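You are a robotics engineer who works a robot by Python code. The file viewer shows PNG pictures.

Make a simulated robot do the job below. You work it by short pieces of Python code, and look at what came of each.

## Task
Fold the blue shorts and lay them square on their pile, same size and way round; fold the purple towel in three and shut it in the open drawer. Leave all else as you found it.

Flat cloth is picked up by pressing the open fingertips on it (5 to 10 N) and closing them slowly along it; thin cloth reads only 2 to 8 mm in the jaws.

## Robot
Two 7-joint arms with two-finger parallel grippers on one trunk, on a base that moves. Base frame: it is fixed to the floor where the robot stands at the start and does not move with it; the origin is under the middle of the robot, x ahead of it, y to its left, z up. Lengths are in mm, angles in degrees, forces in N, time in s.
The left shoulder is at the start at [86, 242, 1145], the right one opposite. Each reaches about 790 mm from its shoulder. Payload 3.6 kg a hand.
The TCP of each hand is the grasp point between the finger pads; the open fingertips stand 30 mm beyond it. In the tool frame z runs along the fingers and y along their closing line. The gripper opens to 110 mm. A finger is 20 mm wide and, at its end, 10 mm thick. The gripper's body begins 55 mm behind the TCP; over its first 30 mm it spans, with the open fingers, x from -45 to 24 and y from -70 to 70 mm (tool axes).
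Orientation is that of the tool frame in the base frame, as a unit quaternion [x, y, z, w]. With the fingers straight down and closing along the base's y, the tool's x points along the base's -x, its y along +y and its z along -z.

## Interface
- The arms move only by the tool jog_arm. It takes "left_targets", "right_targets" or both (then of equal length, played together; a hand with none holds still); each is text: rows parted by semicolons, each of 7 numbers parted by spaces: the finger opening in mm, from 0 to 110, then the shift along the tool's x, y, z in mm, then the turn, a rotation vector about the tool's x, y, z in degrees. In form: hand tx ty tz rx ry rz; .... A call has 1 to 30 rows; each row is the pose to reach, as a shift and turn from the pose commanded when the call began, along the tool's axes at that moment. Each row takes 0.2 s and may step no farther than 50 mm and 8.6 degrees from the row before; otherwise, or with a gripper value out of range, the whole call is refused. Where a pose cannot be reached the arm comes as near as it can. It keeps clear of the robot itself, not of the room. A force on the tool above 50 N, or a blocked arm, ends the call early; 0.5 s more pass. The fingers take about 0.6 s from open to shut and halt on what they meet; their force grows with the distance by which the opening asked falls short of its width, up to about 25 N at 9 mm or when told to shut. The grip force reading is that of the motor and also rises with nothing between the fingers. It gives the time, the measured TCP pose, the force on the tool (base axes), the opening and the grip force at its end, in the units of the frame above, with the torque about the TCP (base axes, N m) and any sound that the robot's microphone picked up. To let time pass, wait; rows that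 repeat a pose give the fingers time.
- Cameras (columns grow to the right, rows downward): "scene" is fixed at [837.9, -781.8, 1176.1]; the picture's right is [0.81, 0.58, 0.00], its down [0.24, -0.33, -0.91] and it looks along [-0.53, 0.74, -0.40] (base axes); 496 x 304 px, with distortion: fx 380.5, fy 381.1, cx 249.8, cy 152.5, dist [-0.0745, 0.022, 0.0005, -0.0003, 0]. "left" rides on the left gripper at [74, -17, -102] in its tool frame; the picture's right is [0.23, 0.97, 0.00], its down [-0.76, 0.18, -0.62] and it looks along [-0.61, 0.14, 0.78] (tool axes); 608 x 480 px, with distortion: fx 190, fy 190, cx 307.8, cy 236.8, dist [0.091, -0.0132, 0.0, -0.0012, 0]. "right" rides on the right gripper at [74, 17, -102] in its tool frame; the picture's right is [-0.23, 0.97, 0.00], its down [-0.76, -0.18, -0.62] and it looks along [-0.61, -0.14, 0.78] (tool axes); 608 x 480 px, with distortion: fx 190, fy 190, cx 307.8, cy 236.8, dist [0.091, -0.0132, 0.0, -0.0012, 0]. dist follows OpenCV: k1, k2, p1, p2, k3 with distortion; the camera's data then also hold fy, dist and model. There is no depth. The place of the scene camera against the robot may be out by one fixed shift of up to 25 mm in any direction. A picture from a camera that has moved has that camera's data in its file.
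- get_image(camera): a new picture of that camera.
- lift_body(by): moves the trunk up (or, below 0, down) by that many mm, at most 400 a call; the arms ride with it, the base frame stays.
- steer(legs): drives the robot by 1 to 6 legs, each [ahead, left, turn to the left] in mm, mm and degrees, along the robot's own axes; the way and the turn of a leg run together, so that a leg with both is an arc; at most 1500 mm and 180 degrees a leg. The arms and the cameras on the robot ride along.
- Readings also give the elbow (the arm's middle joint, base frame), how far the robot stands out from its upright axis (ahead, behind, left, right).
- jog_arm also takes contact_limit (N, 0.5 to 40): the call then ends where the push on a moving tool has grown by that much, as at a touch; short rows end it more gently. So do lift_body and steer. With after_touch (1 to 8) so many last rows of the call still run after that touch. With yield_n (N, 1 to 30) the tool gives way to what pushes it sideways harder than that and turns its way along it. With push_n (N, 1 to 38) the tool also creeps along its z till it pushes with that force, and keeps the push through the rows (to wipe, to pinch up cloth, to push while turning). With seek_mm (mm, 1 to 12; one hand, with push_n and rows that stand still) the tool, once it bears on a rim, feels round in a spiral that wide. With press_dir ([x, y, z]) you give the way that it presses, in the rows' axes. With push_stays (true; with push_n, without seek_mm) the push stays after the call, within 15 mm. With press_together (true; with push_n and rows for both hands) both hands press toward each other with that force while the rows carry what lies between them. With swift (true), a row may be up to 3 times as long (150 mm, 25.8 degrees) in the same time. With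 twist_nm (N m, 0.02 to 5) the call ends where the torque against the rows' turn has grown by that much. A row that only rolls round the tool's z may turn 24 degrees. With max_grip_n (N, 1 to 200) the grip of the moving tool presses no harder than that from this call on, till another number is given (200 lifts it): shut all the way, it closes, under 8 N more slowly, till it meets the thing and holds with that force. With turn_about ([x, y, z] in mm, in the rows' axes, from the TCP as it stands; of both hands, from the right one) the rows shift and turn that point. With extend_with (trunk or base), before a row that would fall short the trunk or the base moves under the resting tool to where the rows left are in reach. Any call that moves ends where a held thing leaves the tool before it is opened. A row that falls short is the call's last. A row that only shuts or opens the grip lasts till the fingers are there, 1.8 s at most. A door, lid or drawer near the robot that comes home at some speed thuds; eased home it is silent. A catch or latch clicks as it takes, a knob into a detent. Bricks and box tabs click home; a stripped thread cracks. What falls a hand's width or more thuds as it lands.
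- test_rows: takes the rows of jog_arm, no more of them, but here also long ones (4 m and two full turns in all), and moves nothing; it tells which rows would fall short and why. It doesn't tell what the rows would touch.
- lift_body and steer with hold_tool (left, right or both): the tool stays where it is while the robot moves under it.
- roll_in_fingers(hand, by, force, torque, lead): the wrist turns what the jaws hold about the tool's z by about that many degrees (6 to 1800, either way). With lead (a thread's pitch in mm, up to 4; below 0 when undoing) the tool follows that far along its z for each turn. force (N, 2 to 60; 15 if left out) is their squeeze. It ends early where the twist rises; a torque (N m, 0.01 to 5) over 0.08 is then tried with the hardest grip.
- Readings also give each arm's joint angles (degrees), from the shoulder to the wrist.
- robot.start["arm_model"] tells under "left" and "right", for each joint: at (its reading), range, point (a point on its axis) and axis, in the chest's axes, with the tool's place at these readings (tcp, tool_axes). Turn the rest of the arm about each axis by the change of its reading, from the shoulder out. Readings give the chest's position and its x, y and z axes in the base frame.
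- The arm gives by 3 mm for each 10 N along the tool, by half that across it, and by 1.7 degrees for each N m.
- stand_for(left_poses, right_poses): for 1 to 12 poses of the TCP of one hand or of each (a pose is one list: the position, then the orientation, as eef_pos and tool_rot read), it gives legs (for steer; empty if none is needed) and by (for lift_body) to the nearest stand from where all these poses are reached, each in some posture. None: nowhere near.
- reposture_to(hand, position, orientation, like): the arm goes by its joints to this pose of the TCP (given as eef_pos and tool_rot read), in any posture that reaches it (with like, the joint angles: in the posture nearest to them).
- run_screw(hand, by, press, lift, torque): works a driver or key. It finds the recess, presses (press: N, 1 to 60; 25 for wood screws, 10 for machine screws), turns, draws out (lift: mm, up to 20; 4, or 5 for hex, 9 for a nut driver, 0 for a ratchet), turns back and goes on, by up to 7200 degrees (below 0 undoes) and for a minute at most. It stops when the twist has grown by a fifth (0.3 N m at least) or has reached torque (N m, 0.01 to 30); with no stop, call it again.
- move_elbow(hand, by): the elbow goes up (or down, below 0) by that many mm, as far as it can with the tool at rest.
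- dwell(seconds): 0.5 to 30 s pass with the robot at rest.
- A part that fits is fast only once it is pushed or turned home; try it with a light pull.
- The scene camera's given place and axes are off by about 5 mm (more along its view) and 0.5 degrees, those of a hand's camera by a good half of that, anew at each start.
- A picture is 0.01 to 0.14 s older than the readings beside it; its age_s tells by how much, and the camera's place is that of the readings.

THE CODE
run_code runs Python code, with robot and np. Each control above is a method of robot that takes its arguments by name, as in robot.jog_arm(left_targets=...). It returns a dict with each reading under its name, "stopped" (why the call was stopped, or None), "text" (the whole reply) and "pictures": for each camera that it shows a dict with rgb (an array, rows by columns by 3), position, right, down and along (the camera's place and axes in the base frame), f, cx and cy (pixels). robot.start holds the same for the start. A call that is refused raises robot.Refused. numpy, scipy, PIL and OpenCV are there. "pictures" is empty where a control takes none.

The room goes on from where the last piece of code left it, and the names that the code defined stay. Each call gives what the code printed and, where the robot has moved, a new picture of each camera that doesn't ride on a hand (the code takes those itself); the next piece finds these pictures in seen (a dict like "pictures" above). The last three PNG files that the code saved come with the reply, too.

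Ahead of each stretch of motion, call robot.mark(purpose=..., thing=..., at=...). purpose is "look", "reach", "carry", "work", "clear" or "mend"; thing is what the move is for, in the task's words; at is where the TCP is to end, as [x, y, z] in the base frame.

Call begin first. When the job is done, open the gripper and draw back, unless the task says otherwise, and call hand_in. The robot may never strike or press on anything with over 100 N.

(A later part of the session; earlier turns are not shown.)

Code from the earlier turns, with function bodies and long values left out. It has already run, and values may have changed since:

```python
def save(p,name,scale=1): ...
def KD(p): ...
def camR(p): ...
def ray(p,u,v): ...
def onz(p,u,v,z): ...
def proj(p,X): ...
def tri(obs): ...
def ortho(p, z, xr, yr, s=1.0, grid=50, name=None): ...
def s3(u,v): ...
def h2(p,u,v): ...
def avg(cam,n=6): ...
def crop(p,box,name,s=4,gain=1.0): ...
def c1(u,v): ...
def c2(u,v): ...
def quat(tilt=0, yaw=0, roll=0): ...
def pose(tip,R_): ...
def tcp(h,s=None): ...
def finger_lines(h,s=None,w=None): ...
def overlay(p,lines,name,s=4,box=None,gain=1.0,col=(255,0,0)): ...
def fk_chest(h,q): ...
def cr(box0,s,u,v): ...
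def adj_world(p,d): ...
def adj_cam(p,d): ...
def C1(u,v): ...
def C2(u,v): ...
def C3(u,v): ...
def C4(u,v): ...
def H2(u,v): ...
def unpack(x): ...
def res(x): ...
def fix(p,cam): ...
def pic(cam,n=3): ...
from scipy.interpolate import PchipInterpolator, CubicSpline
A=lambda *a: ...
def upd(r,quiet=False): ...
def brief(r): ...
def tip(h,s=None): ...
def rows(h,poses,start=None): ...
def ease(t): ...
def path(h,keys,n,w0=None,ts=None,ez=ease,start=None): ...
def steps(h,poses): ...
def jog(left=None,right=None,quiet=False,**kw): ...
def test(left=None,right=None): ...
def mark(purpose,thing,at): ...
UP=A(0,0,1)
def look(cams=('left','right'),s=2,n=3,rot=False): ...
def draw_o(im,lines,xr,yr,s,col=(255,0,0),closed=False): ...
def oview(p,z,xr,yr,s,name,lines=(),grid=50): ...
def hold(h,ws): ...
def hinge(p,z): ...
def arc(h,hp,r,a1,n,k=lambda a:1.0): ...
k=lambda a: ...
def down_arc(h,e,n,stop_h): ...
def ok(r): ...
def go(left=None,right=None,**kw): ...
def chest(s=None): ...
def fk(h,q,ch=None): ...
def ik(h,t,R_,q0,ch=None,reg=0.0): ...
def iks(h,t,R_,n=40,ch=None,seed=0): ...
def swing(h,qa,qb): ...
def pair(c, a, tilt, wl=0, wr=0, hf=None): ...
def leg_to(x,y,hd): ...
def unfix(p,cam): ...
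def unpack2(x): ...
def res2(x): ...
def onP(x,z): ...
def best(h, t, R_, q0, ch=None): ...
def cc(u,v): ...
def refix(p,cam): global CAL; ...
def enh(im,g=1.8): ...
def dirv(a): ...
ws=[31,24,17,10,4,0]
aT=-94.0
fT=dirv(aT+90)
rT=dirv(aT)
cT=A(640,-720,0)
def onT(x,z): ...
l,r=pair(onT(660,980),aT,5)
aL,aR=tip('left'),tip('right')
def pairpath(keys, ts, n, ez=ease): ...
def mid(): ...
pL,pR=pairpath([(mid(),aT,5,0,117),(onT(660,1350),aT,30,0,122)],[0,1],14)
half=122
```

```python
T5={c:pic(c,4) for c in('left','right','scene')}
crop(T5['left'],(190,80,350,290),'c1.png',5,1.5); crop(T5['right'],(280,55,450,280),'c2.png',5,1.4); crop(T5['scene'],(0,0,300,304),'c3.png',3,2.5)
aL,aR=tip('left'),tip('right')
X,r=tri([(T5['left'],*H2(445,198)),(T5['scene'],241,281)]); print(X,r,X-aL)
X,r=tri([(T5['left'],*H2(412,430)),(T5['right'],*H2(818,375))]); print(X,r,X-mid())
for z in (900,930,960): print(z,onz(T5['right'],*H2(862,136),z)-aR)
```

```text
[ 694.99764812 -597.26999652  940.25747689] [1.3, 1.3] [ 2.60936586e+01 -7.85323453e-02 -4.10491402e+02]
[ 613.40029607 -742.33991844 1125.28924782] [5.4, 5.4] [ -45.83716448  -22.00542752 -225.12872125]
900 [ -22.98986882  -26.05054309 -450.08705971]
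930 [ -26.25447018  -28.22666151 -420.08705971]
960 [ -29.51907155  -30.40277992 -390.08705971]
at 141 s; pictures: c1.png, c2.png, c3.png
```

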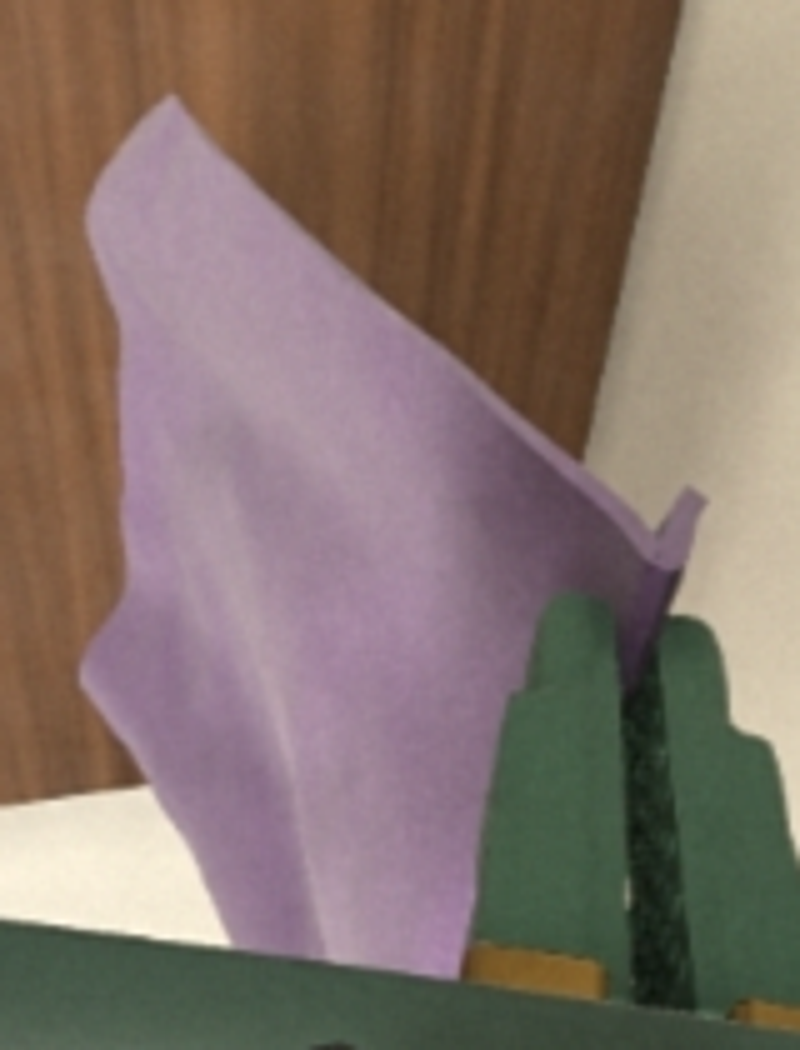

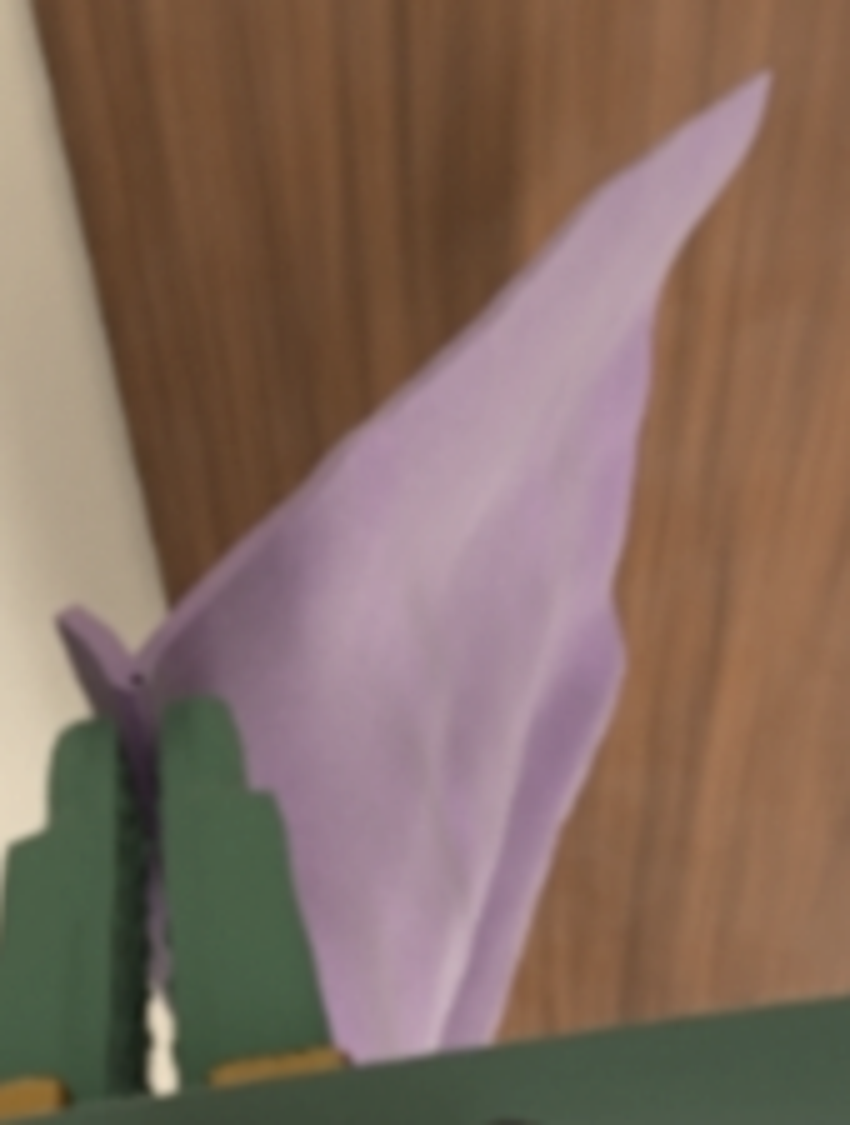

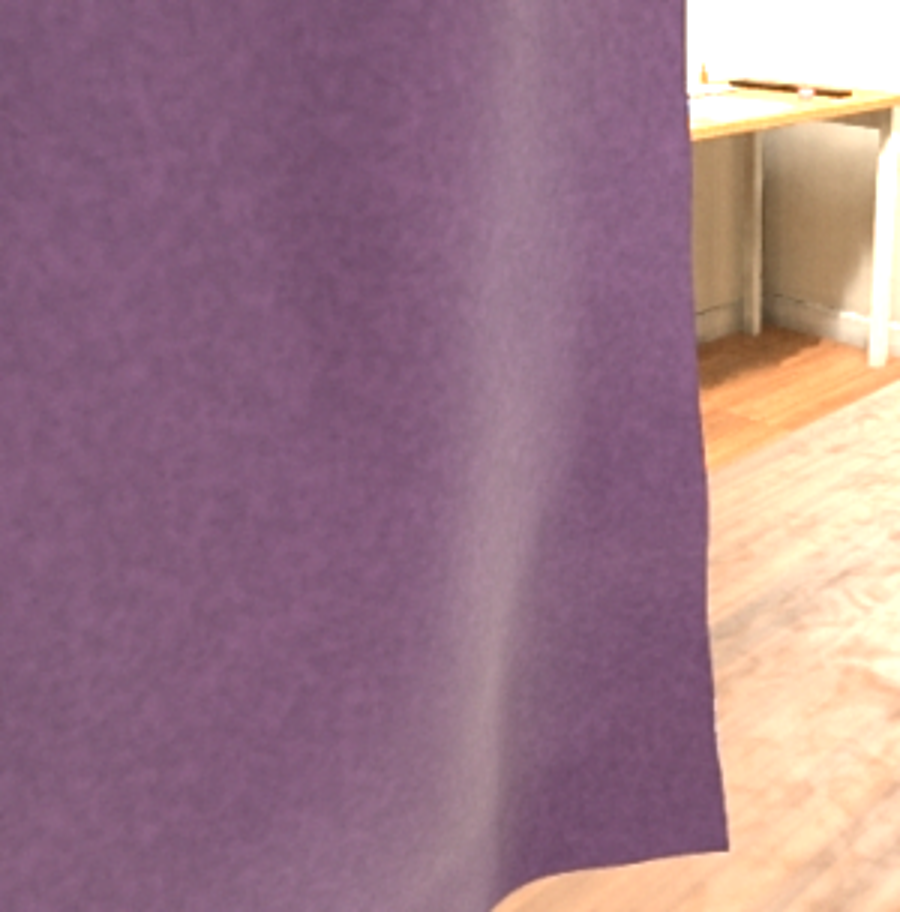

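```python
pL,pR=pairpath([(mid(),aT,30,0,123.5),(onT(780,1295),aT,38,0,127),(onT(826,1228),aT,40,0,128)],[0,0.6,1],10)
mark('work','purple towel',onT(826,1250)+128*rT)
go(pL,pR); half=128
T6=look(n=2)
```

```text
L steps (np.float64(25.9), np.float64(1.6))
R steps (np.float64(25.9), np.float64(1.6))
every row is in reach
t 143.4 stopped: None
  left [815.0, -604.2, 1249.8] tip [ 834.1 -605.5 1226.7] F [0.2, -0.7, 0.1] w 4.3 g 24.5 q [117, 11, -64, 53, 96, -111, -18]
  right [797.3, -858.0, 1250.4] tip [ 816.6 -859.2 1227.4] F [-2.2, 2.6, 3.0] w 4.6 g 25.3 q [128, 14, -90, 54, -127, 96, 101]
  | left joints allow a turn about the tool's z of: [150.0, -190.0] | right joints allow a turn about the tool's z of: [80.0, -270.0] | robot x, y, heading: [107.8, -684.6, -3.7] | chest position: [176.3, -688.2, 1148.3]
at 145 s; pictures: scene, left.png, right.png
```

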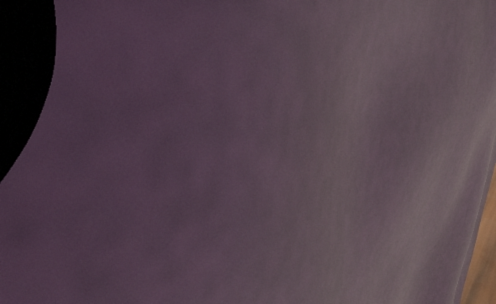

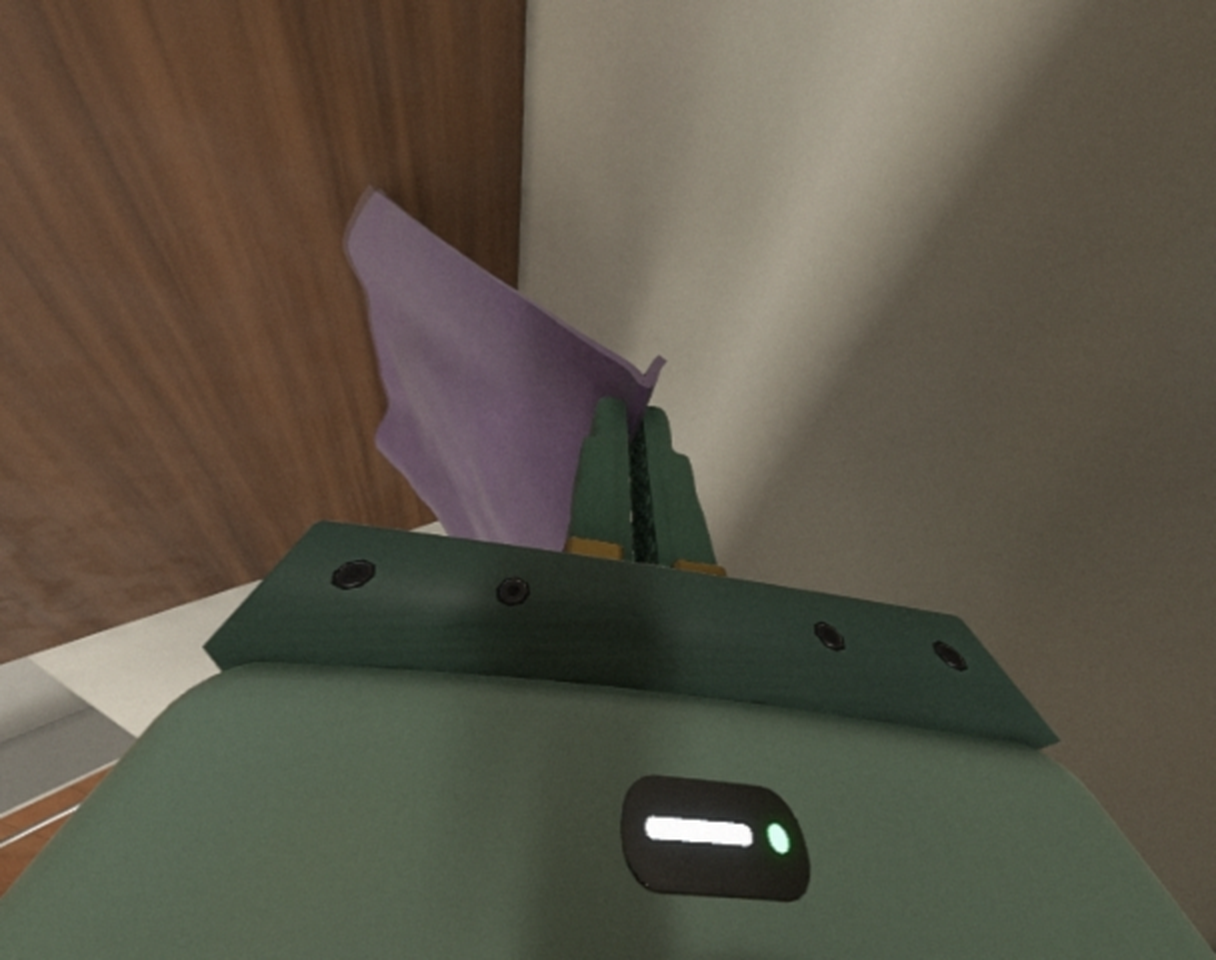

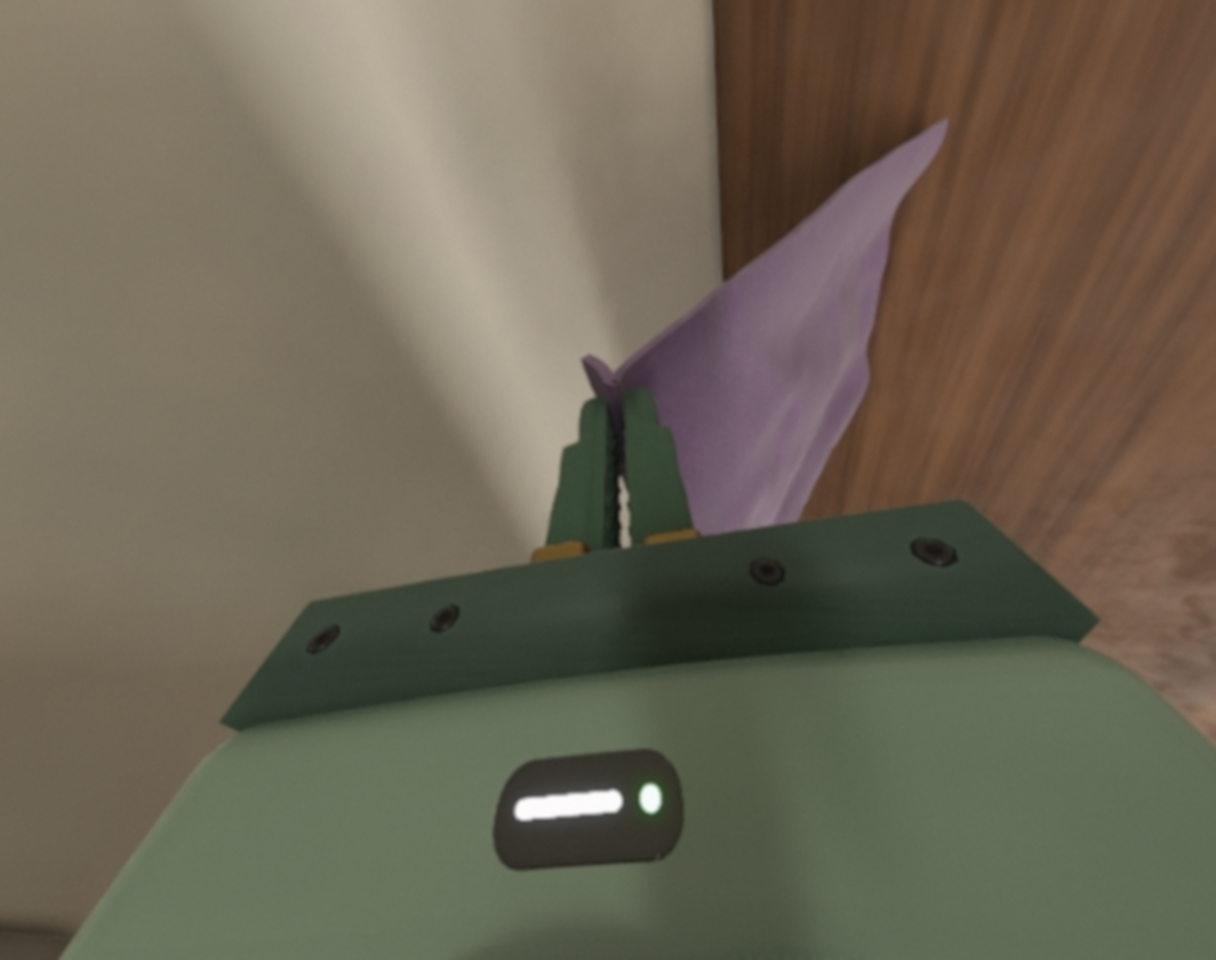

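```python
half=127
pL,pR=pairpath([(mid(),aT,40,0),(onT(800,1192),aT,39,0),(onT(728,1168),aT,35,0),(onT(600,1052),aT,24,0),(onT(468,922),aT,10,0)],[0,0.12,0.28,0.63,1],22)
mark('work','purple towel',pR[-1][0]+30*UP)
go(pL,pR)
T7=look()
```

```text
L steps (np.float64(28.3), np.float64(1.9))
R steps (np.float64(28.3), np.float64(1.9))
every row is in reach
t 149.5 stopped: None
  left [471.9, -581.6, 951.4] tip [ 477.3 -581.9  921.9] F [0.6, 0.1, -0.3] w 4.2 g 25.0 q [98, 39, -89, 140, 116, -114, 48]
  right [454.6, -834.2, 951.8] tip [ 459.9 -834.5  922.3] F [-2.5, 2.1, 3.0] w 4.6 g 24.9 q [103, 39, -94, 140, -135, 108, 157]
  | left joints allow a turn about the tool's z of: [250.0, -130.0] | right joints allow a turn about the tool's z of: [40.0, -350.0] | robot x, y, heading: [107.8, -684.6, -3.7] | chest position: [176.0, -688.3, 1148.4]
at 151 s; pictures: scene, left.png, right.png
```

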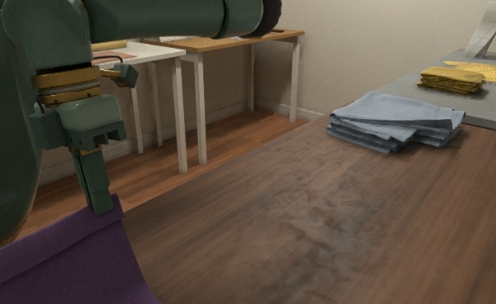

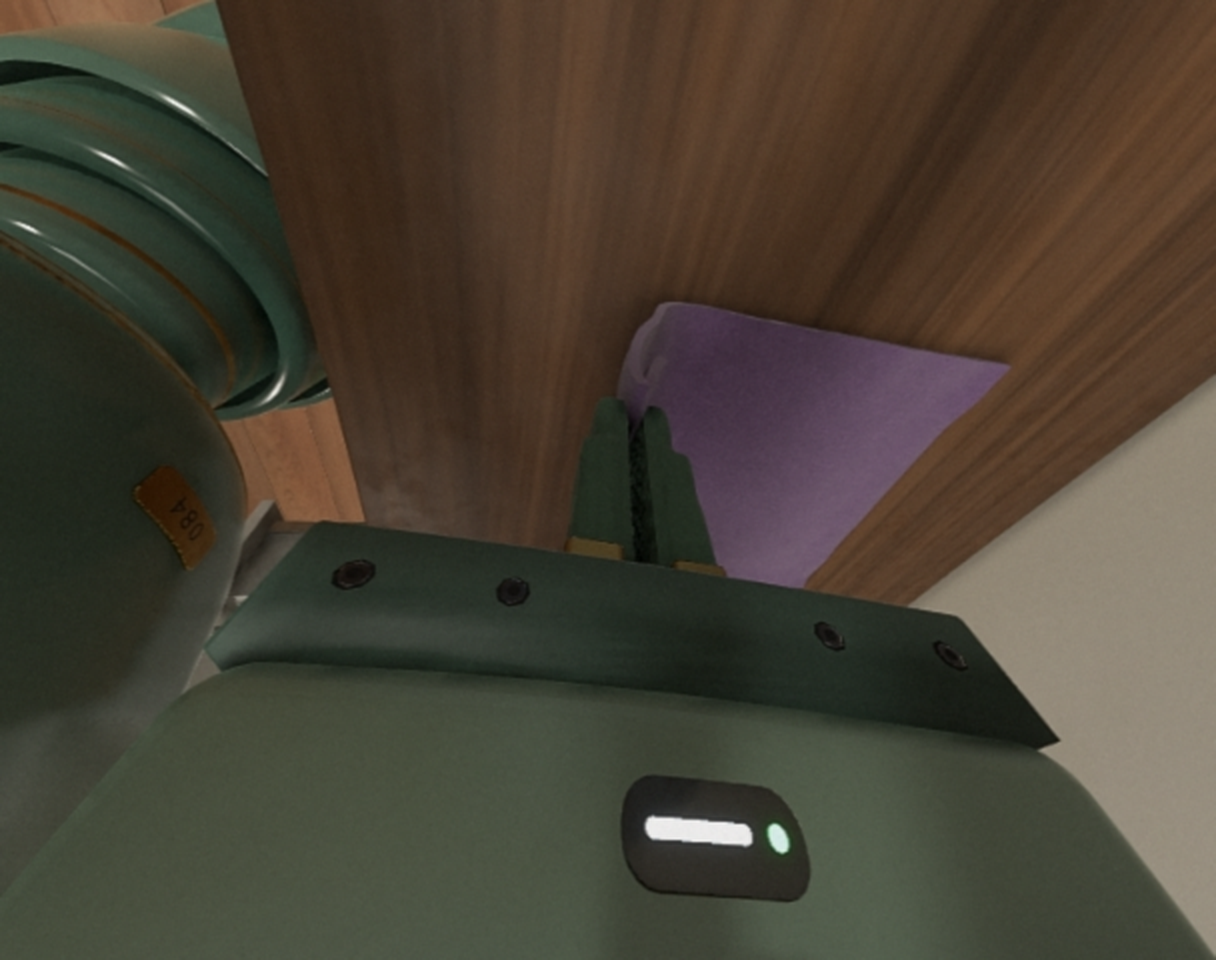

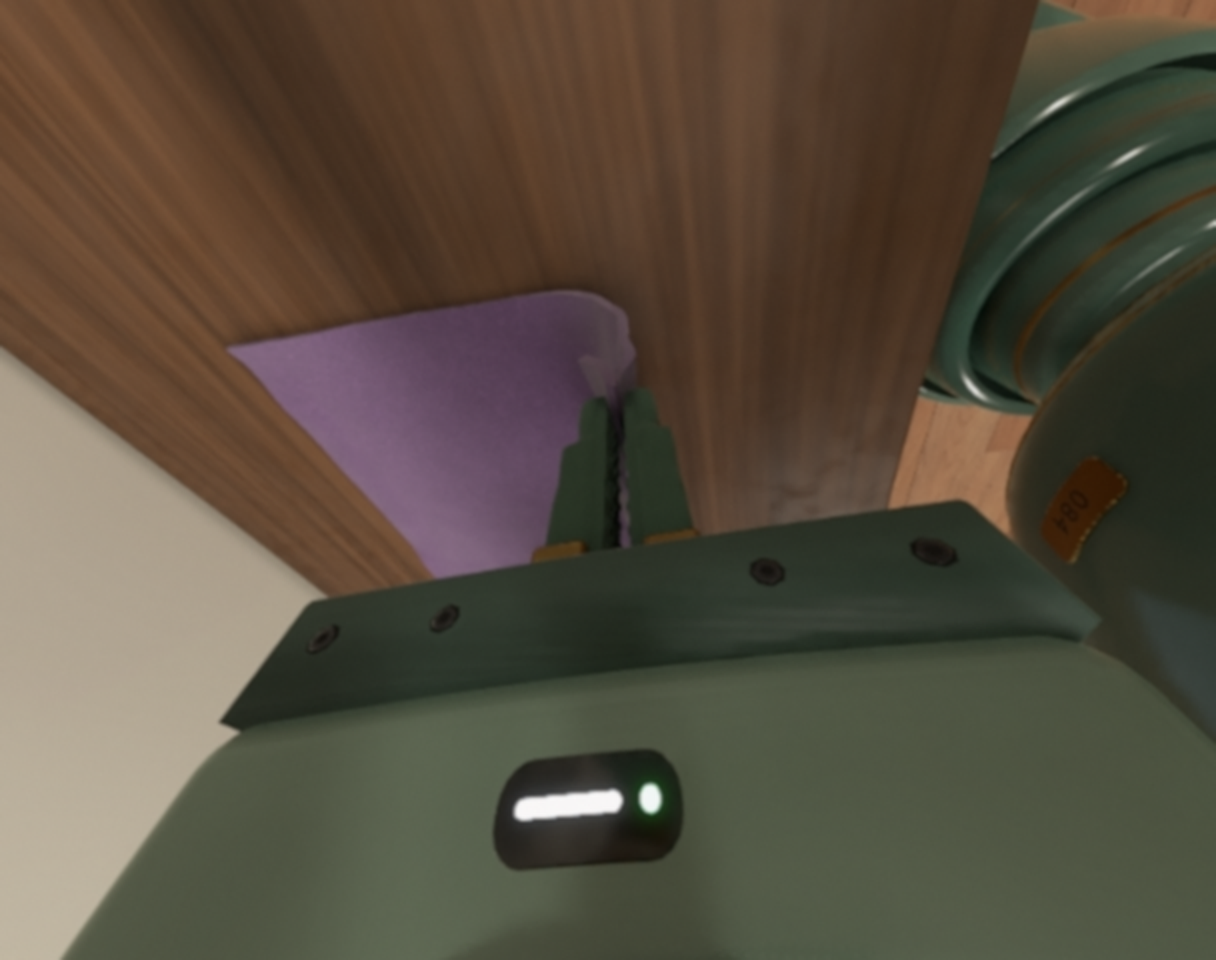

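```python
fl=finger_lines('left')+finger_lines('right')
oview(T7['left'],802,(400,850),(-950,-500),2.0,'o_l.png',fl)
oview(T7['right'],802,(400,850),(-950,-500),2.0,'o_r.png',fl)
cC=onz(T7['left'],*H2(1009,366),802); cD=onz(T7['right'],*H2(227,348),802); print(cC,cD,np.linalg.norm(cC-cD))
print(onz(T7['left'],*H2(720,309),802),onz(T7['right'],*H2(520,296),802))
```

```text
[ 814.09796088 -591.43654178  802.        ] [ 785.53157331 -880.61680826  802.        ] 290.5877922765711
[ 560.83942995 -568.28834628  802.        ] [ 539.52833656 -863.02861808  802.        ]
at 151 s; pictures: o_l.png, o_r.png
```

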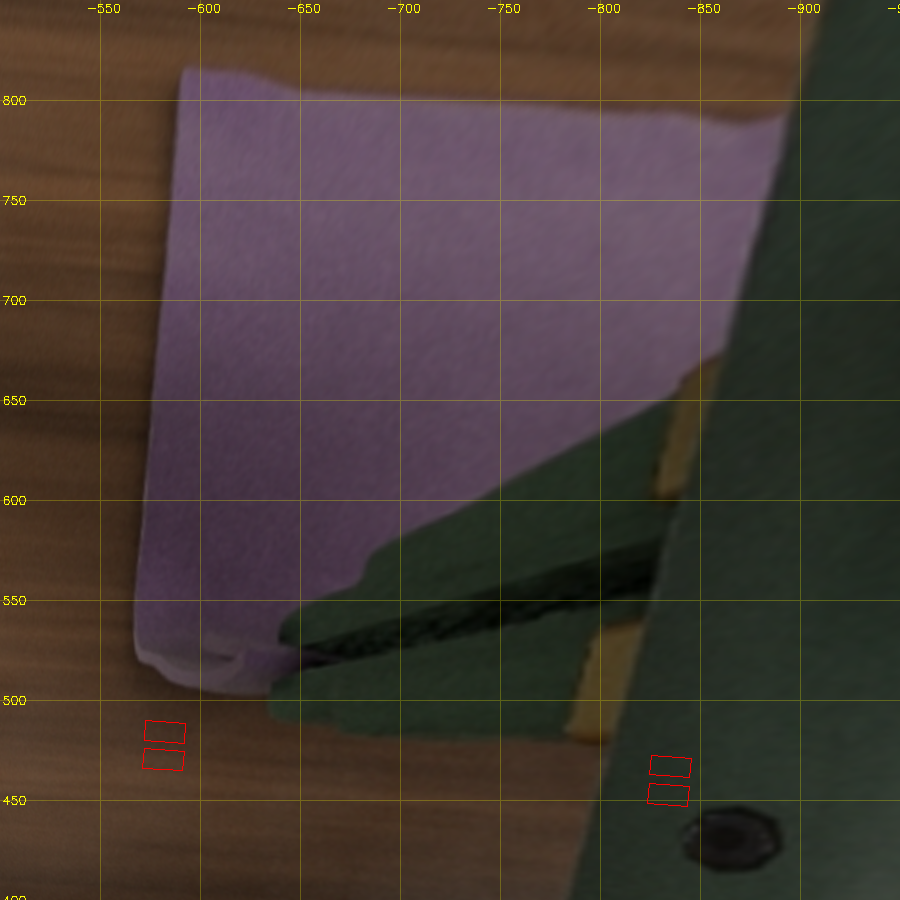

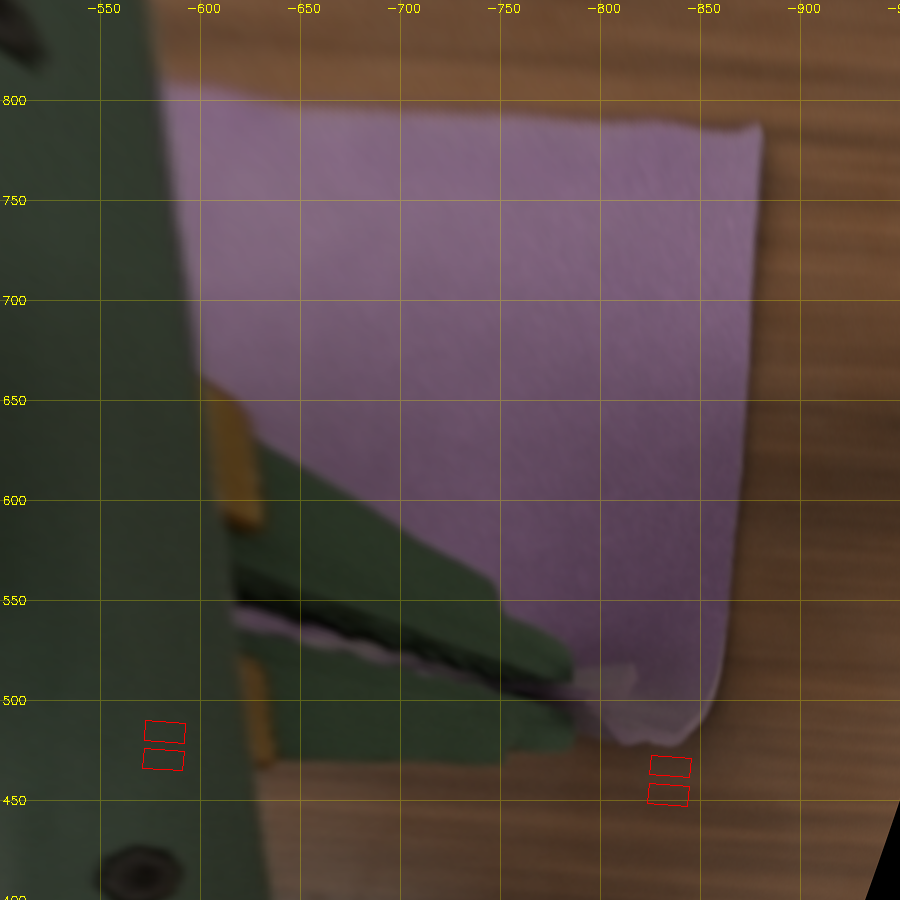

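```python
pL,pR=pairpath([(mid(),aT,10,0),(onT(479,904),aT,8,0),(onT(530,860),aT,4,0),(onT(585,812)+A(0,-1.5,0),aT,0,0)],[0,0.14,0.55,1],11)
pR=[(p-2.5*UP*i/10,R_,w) for i,(p,R_,w) in enumerate(pR)]
mark('work','purple towel',pR[-1][0]+30*UP)
go(pL,pR)
T8=look()
fl=finger_lines('left')+finger_lines('right')
```

```text
L steps (np.float64(19.3), np.float64(1.3))
R steps (np.float64(19.5), np.float64(1.1))
every row is in reach
t 153.4 stopped: None
  left [592.6, -592.1, 843.3] tip [ 592.3 -592.1  813.3] F [0.1, 0.3, 3.5] w 4.5 g 24.7 q [80, 32, -84, 102, 107, -107, 13]
  right [575.9, -844.5, 840.7] tip [ 575.6 -844.5  810.7] F [-2.0, 3.2, 7.1] w 4.8 g 25.4 q [91, 33, -99, 102, -128, 93, 133]
  | left joints allow a turn about the tool's z of: [190.0, -160.0] | right joints allow a turn about the tool's z of: [60.0, -310.0] | robot x, y, heading: [107.8, -684.6, -3.7] | chest position: [175.4, -688.3, 1149.0]
at 153 s; pictures: scene, left.png, right.png
```

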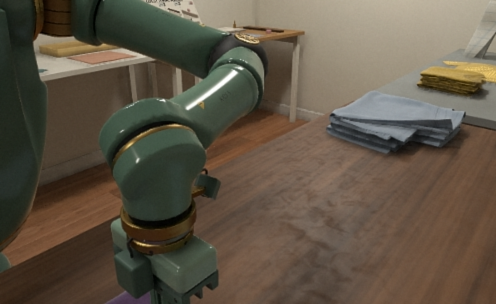

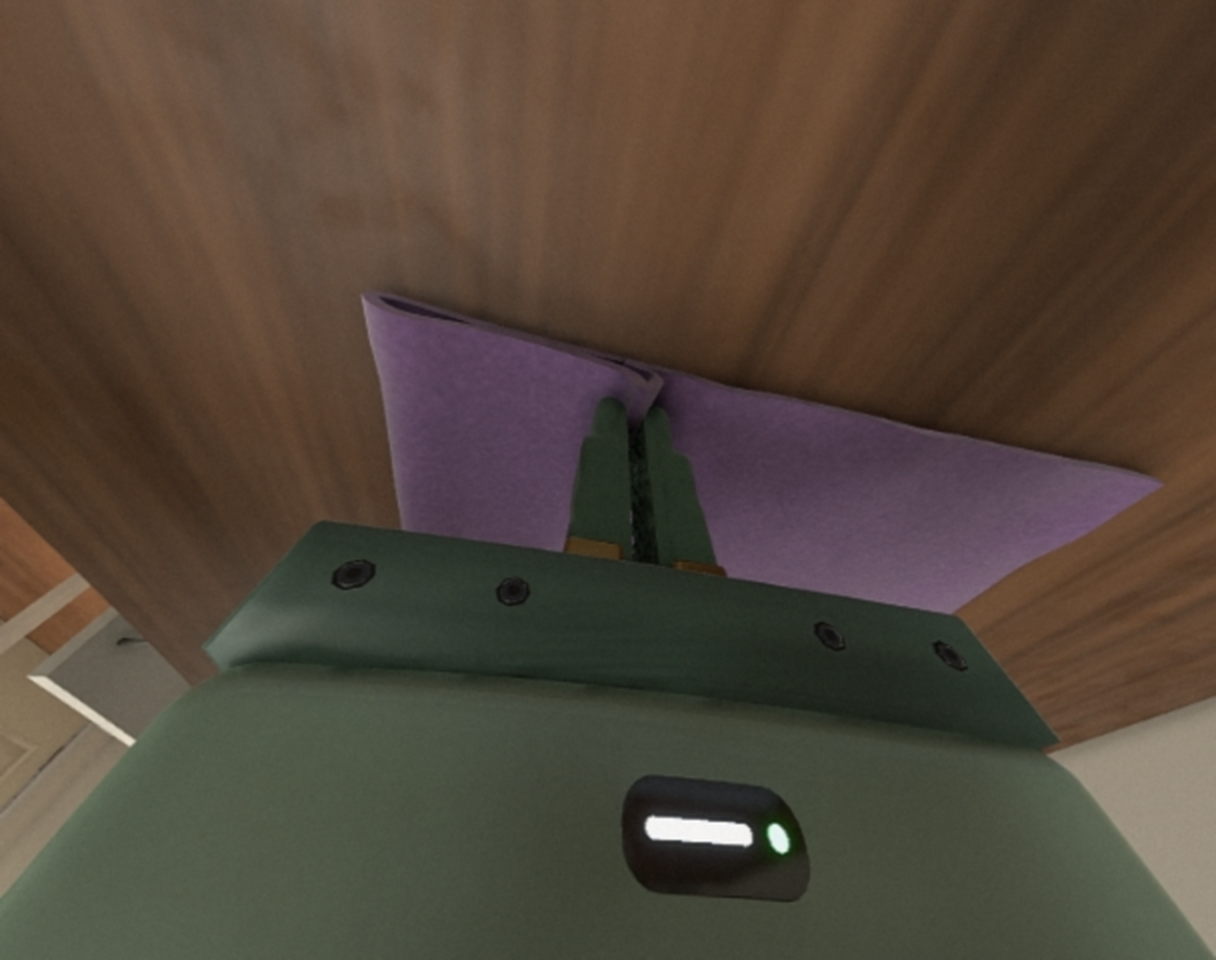

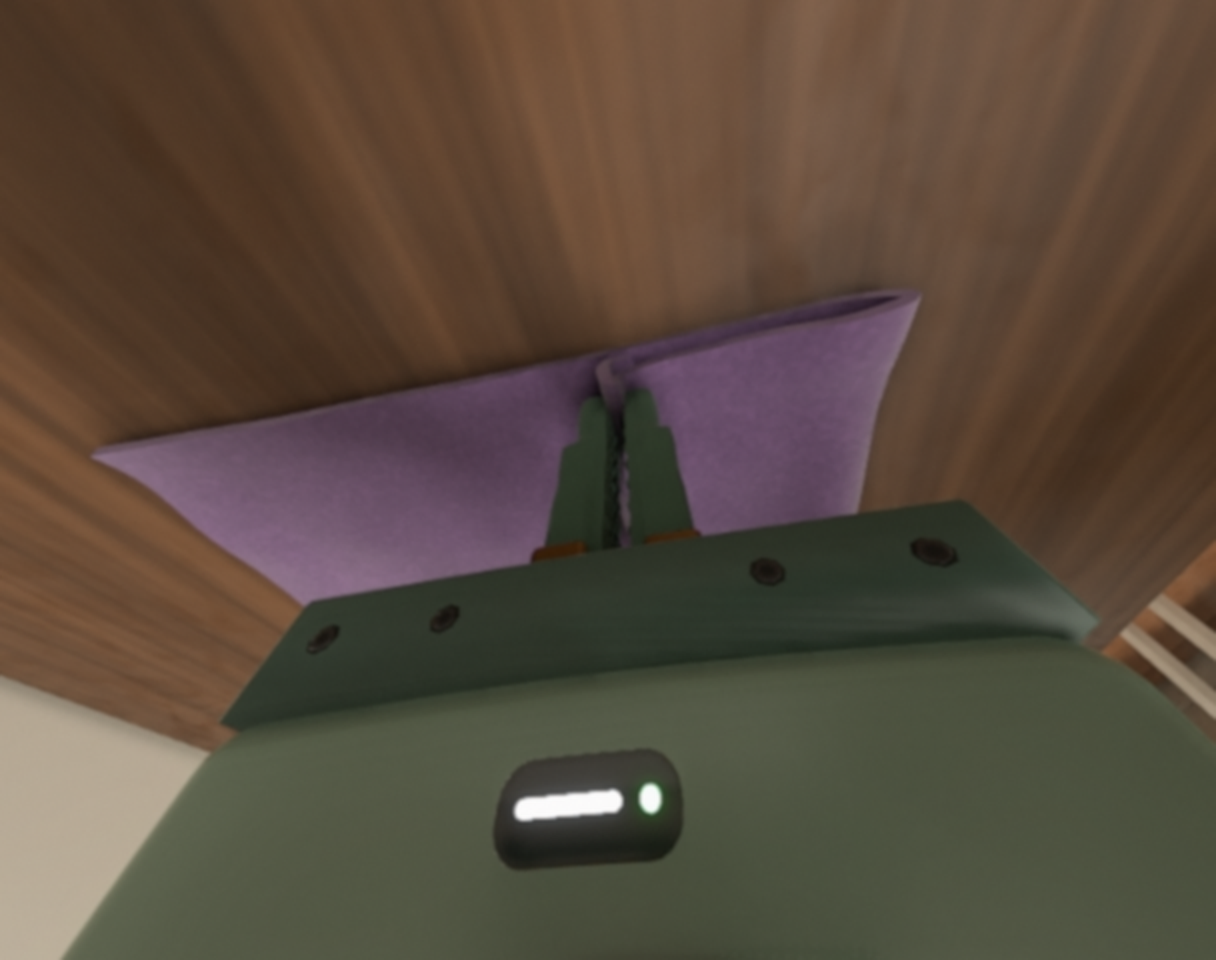

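```python
crop(T8['left'],(170,130,380,240),'c1.png',6,1.7); crop(T8['right'],(260,130,470,240),'c2.png',6,1.5)
print(onz(T8['left'],*H2(362,295),810),onz(T8['right'],*H2(921,295),808))
print(onz(T8['left'],*H2(1162,484),804),onz(T8['right'],*H2(92,456),802))
print(tri([(T8['left'],*H2(1162,484)),(T7['left'],*H2(1009,366))]),tri([(T8['right'],*H2(92,456)),(T7['right'],*H2(227,348))]))
```

```text
[ 504.92181202 -561.61449332  810.        ] [ 476.23269775 -855.79100069  808.        ]
[ 813.38481801 -592.95466088  804.        ] [ 782.8313052 -881.3656546  802.       ]
(array([ 793.69024089, -586.71173539,  815.25438066]), [0.1, 0.1]) (array([ 795.41414251, -879.73109279,  794.91756899]), [0.5, 0.5])
at 153 s; pictures: c1.png, c2.png
```

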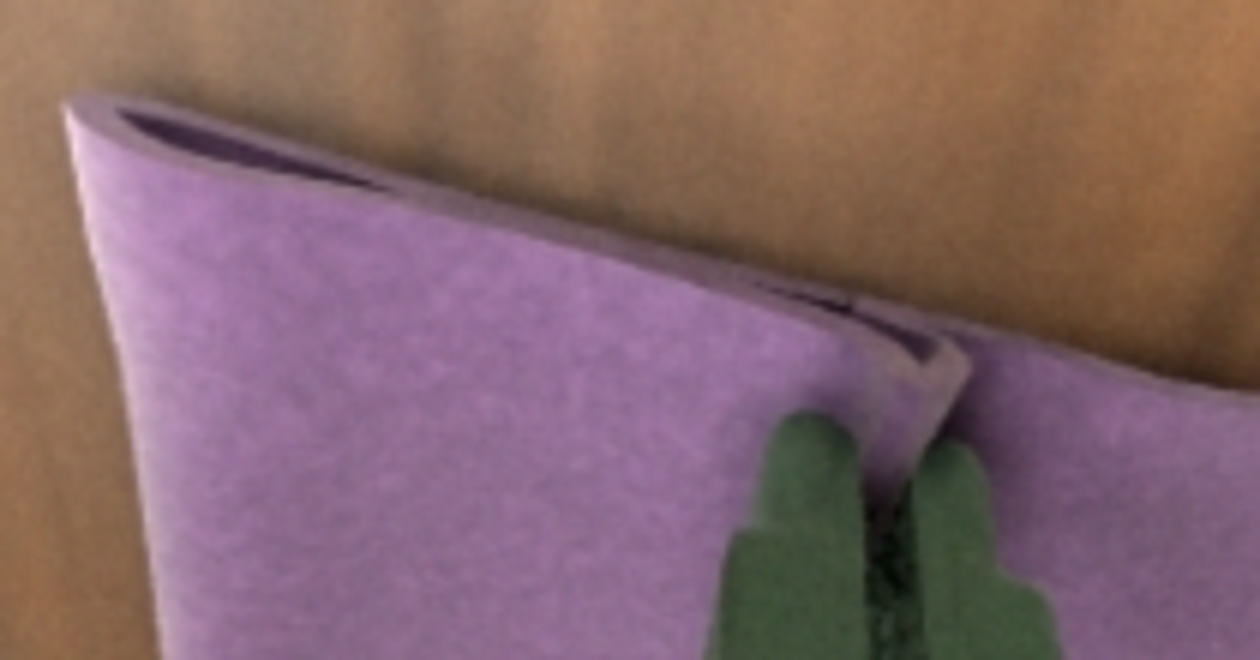

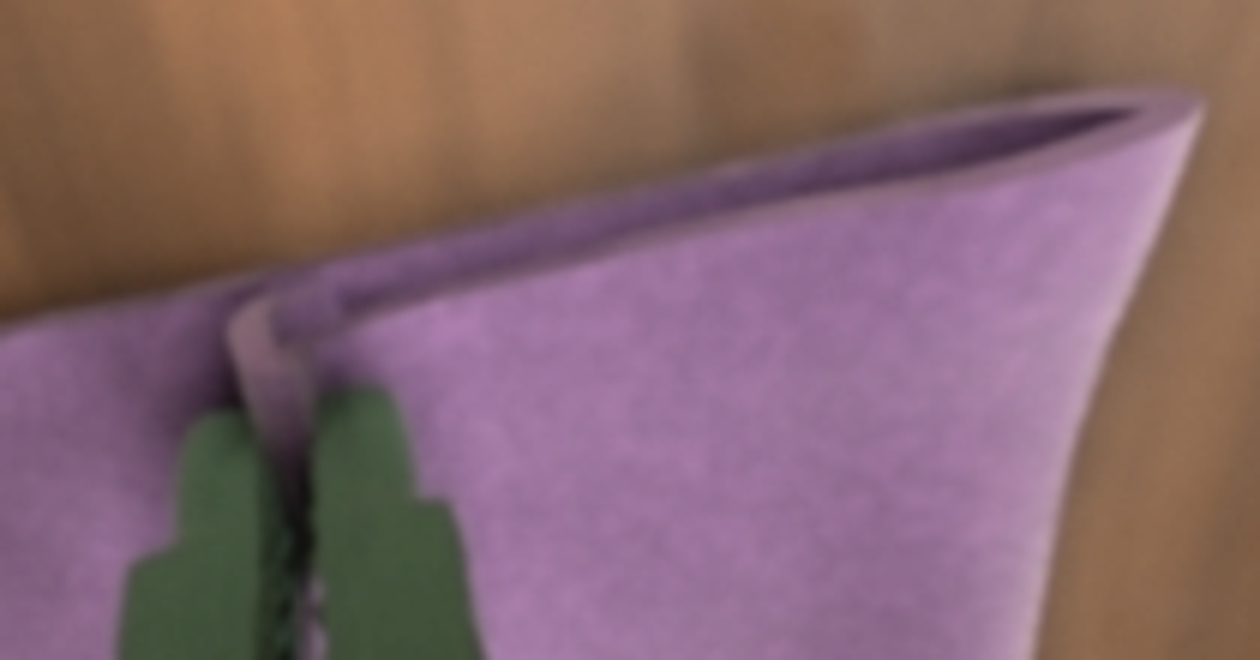

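```python
pL,pR=pairpath([(mid(),aT,0,0),(onT(580,836)+A(0,-1.5,0),aT,12,0),(onT(582,838)+A(0,-1.5,0),aT,30,0)],[0,0.5,1],6)
mark('mend','purple towel',pR[-1][0]+A(-15,0,26))
go(pL,pR)
T9=look(())
T9={c:pic(c) for c in('left','right')}
crop(T9['left'],(170,110,400,240),'c1.png',5,1.7); crop(T9['right'],(240,110,470,240),'c2.png',5,1.5)
```

```text
L steps (np.float64(10.5), np.float64(6.6))
R steps (np.float64(10.5), np.float64(6.6))
every row is in reach
t 155.1 stopped: None
  left [576.9, -590.0, 862.7] tip [ 591.9 -591.   836.7] F [0.6, 0.3, 0.2] w 4.2 g 25.2 q [75, 38, -87, 126, 71, -109, 32]
  right [558.3, -843.2, 862.5] tip [ 573.4 -844.3  836.6] F [-2.3, 1.5, 3.3] w 4.6 g 25.2 q [100, 35, -115, 127, -164, 90, 168]
  | left joints allow a turn about the tool's z of: [230.0, -200.0] | right joints allow a turn about the tool's z of: [0.0, -360.0] | robot x, y, heading: [107.9, -684.6, -3.7] | chest position: [176.3, -688.6, 1148.1]
at 155 s; pictures: scene, c1.png, c2.png
```

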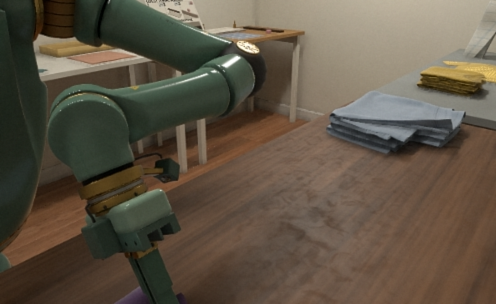

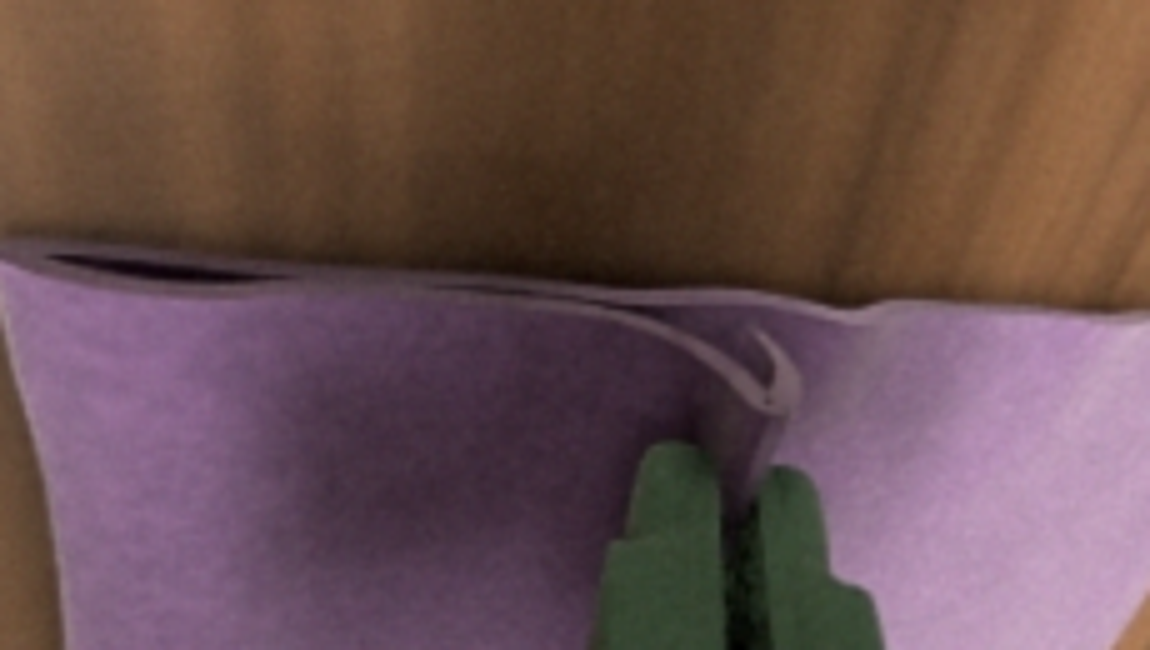

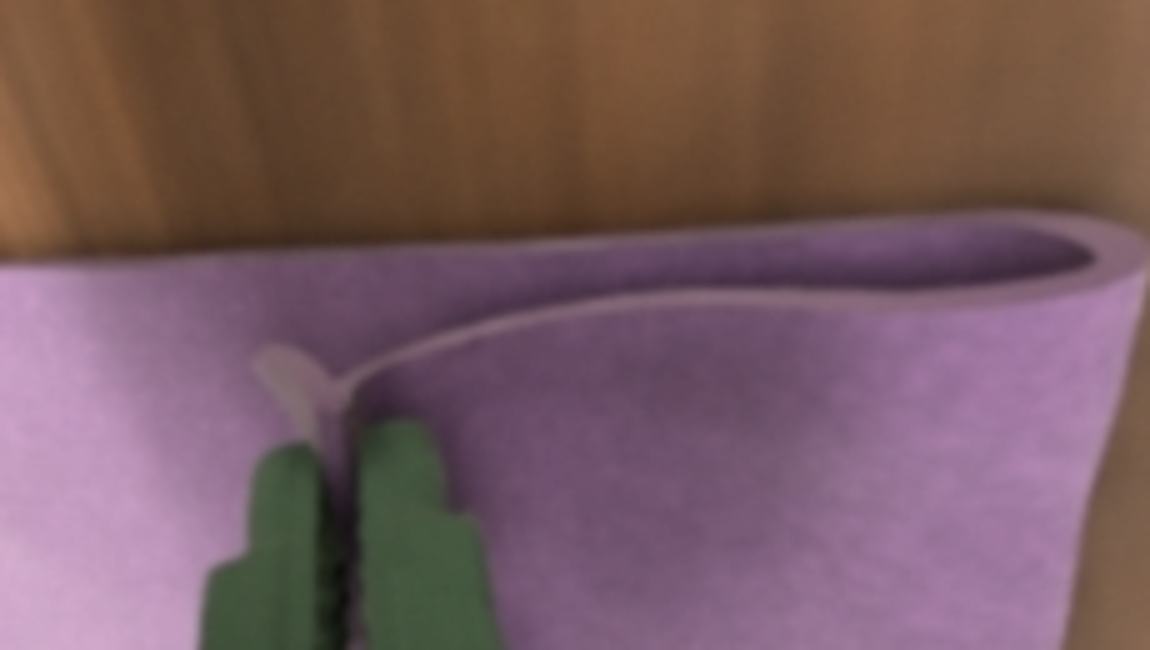

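```python
m=mid()
pL,pR=pairpath([(m,aT,30,0),(m+A(3,0,-1),aT,30,22),(m+A(10,-1,8),aT,28,44),(m+A(25,-2,45),aT,22,44),(onT(700,905),aT,8,36)],[0,0.2,0.4,0.6,1],10,ez=lambda t:t)
mark('clear','purple towel',pR[-1][0]+30*UP)
go(pL,pR)
T10=look()
```

```text
L steps (np.float64(33.2), np.float64(3.7))
R steps (np.float64(33.2), np.float64(3.7))
every row is in reach
t 158.0 stopped: None
  left [705.2, -597.2, 934.5] tip [ 709.5 -597.6  904.8] F [0.6, 0.8, 0.1] w 35.8 g 0.0 q [90, 25, -78, 83, 109, -112, 2]
  right [686.7, -850.3, 934.8] tip [ 690.9 -850.7  905.1] F [-2.4, 1.7, 3.0] w 35.5 g 0.0 q [107, 25, -104, 83, -117, 90, 122]
  | left joints allow a turn about the tool's z of: [180.0, -180.0] | right joints allow a turn about the tool's z of: [70.0, -290.0] | robot x, y, heading: [107.8, -684.6, -3.7] | chest position: [176.5, -688.4, 1148.6]
at 158 s; pictures: scene, left.png, right.png
```

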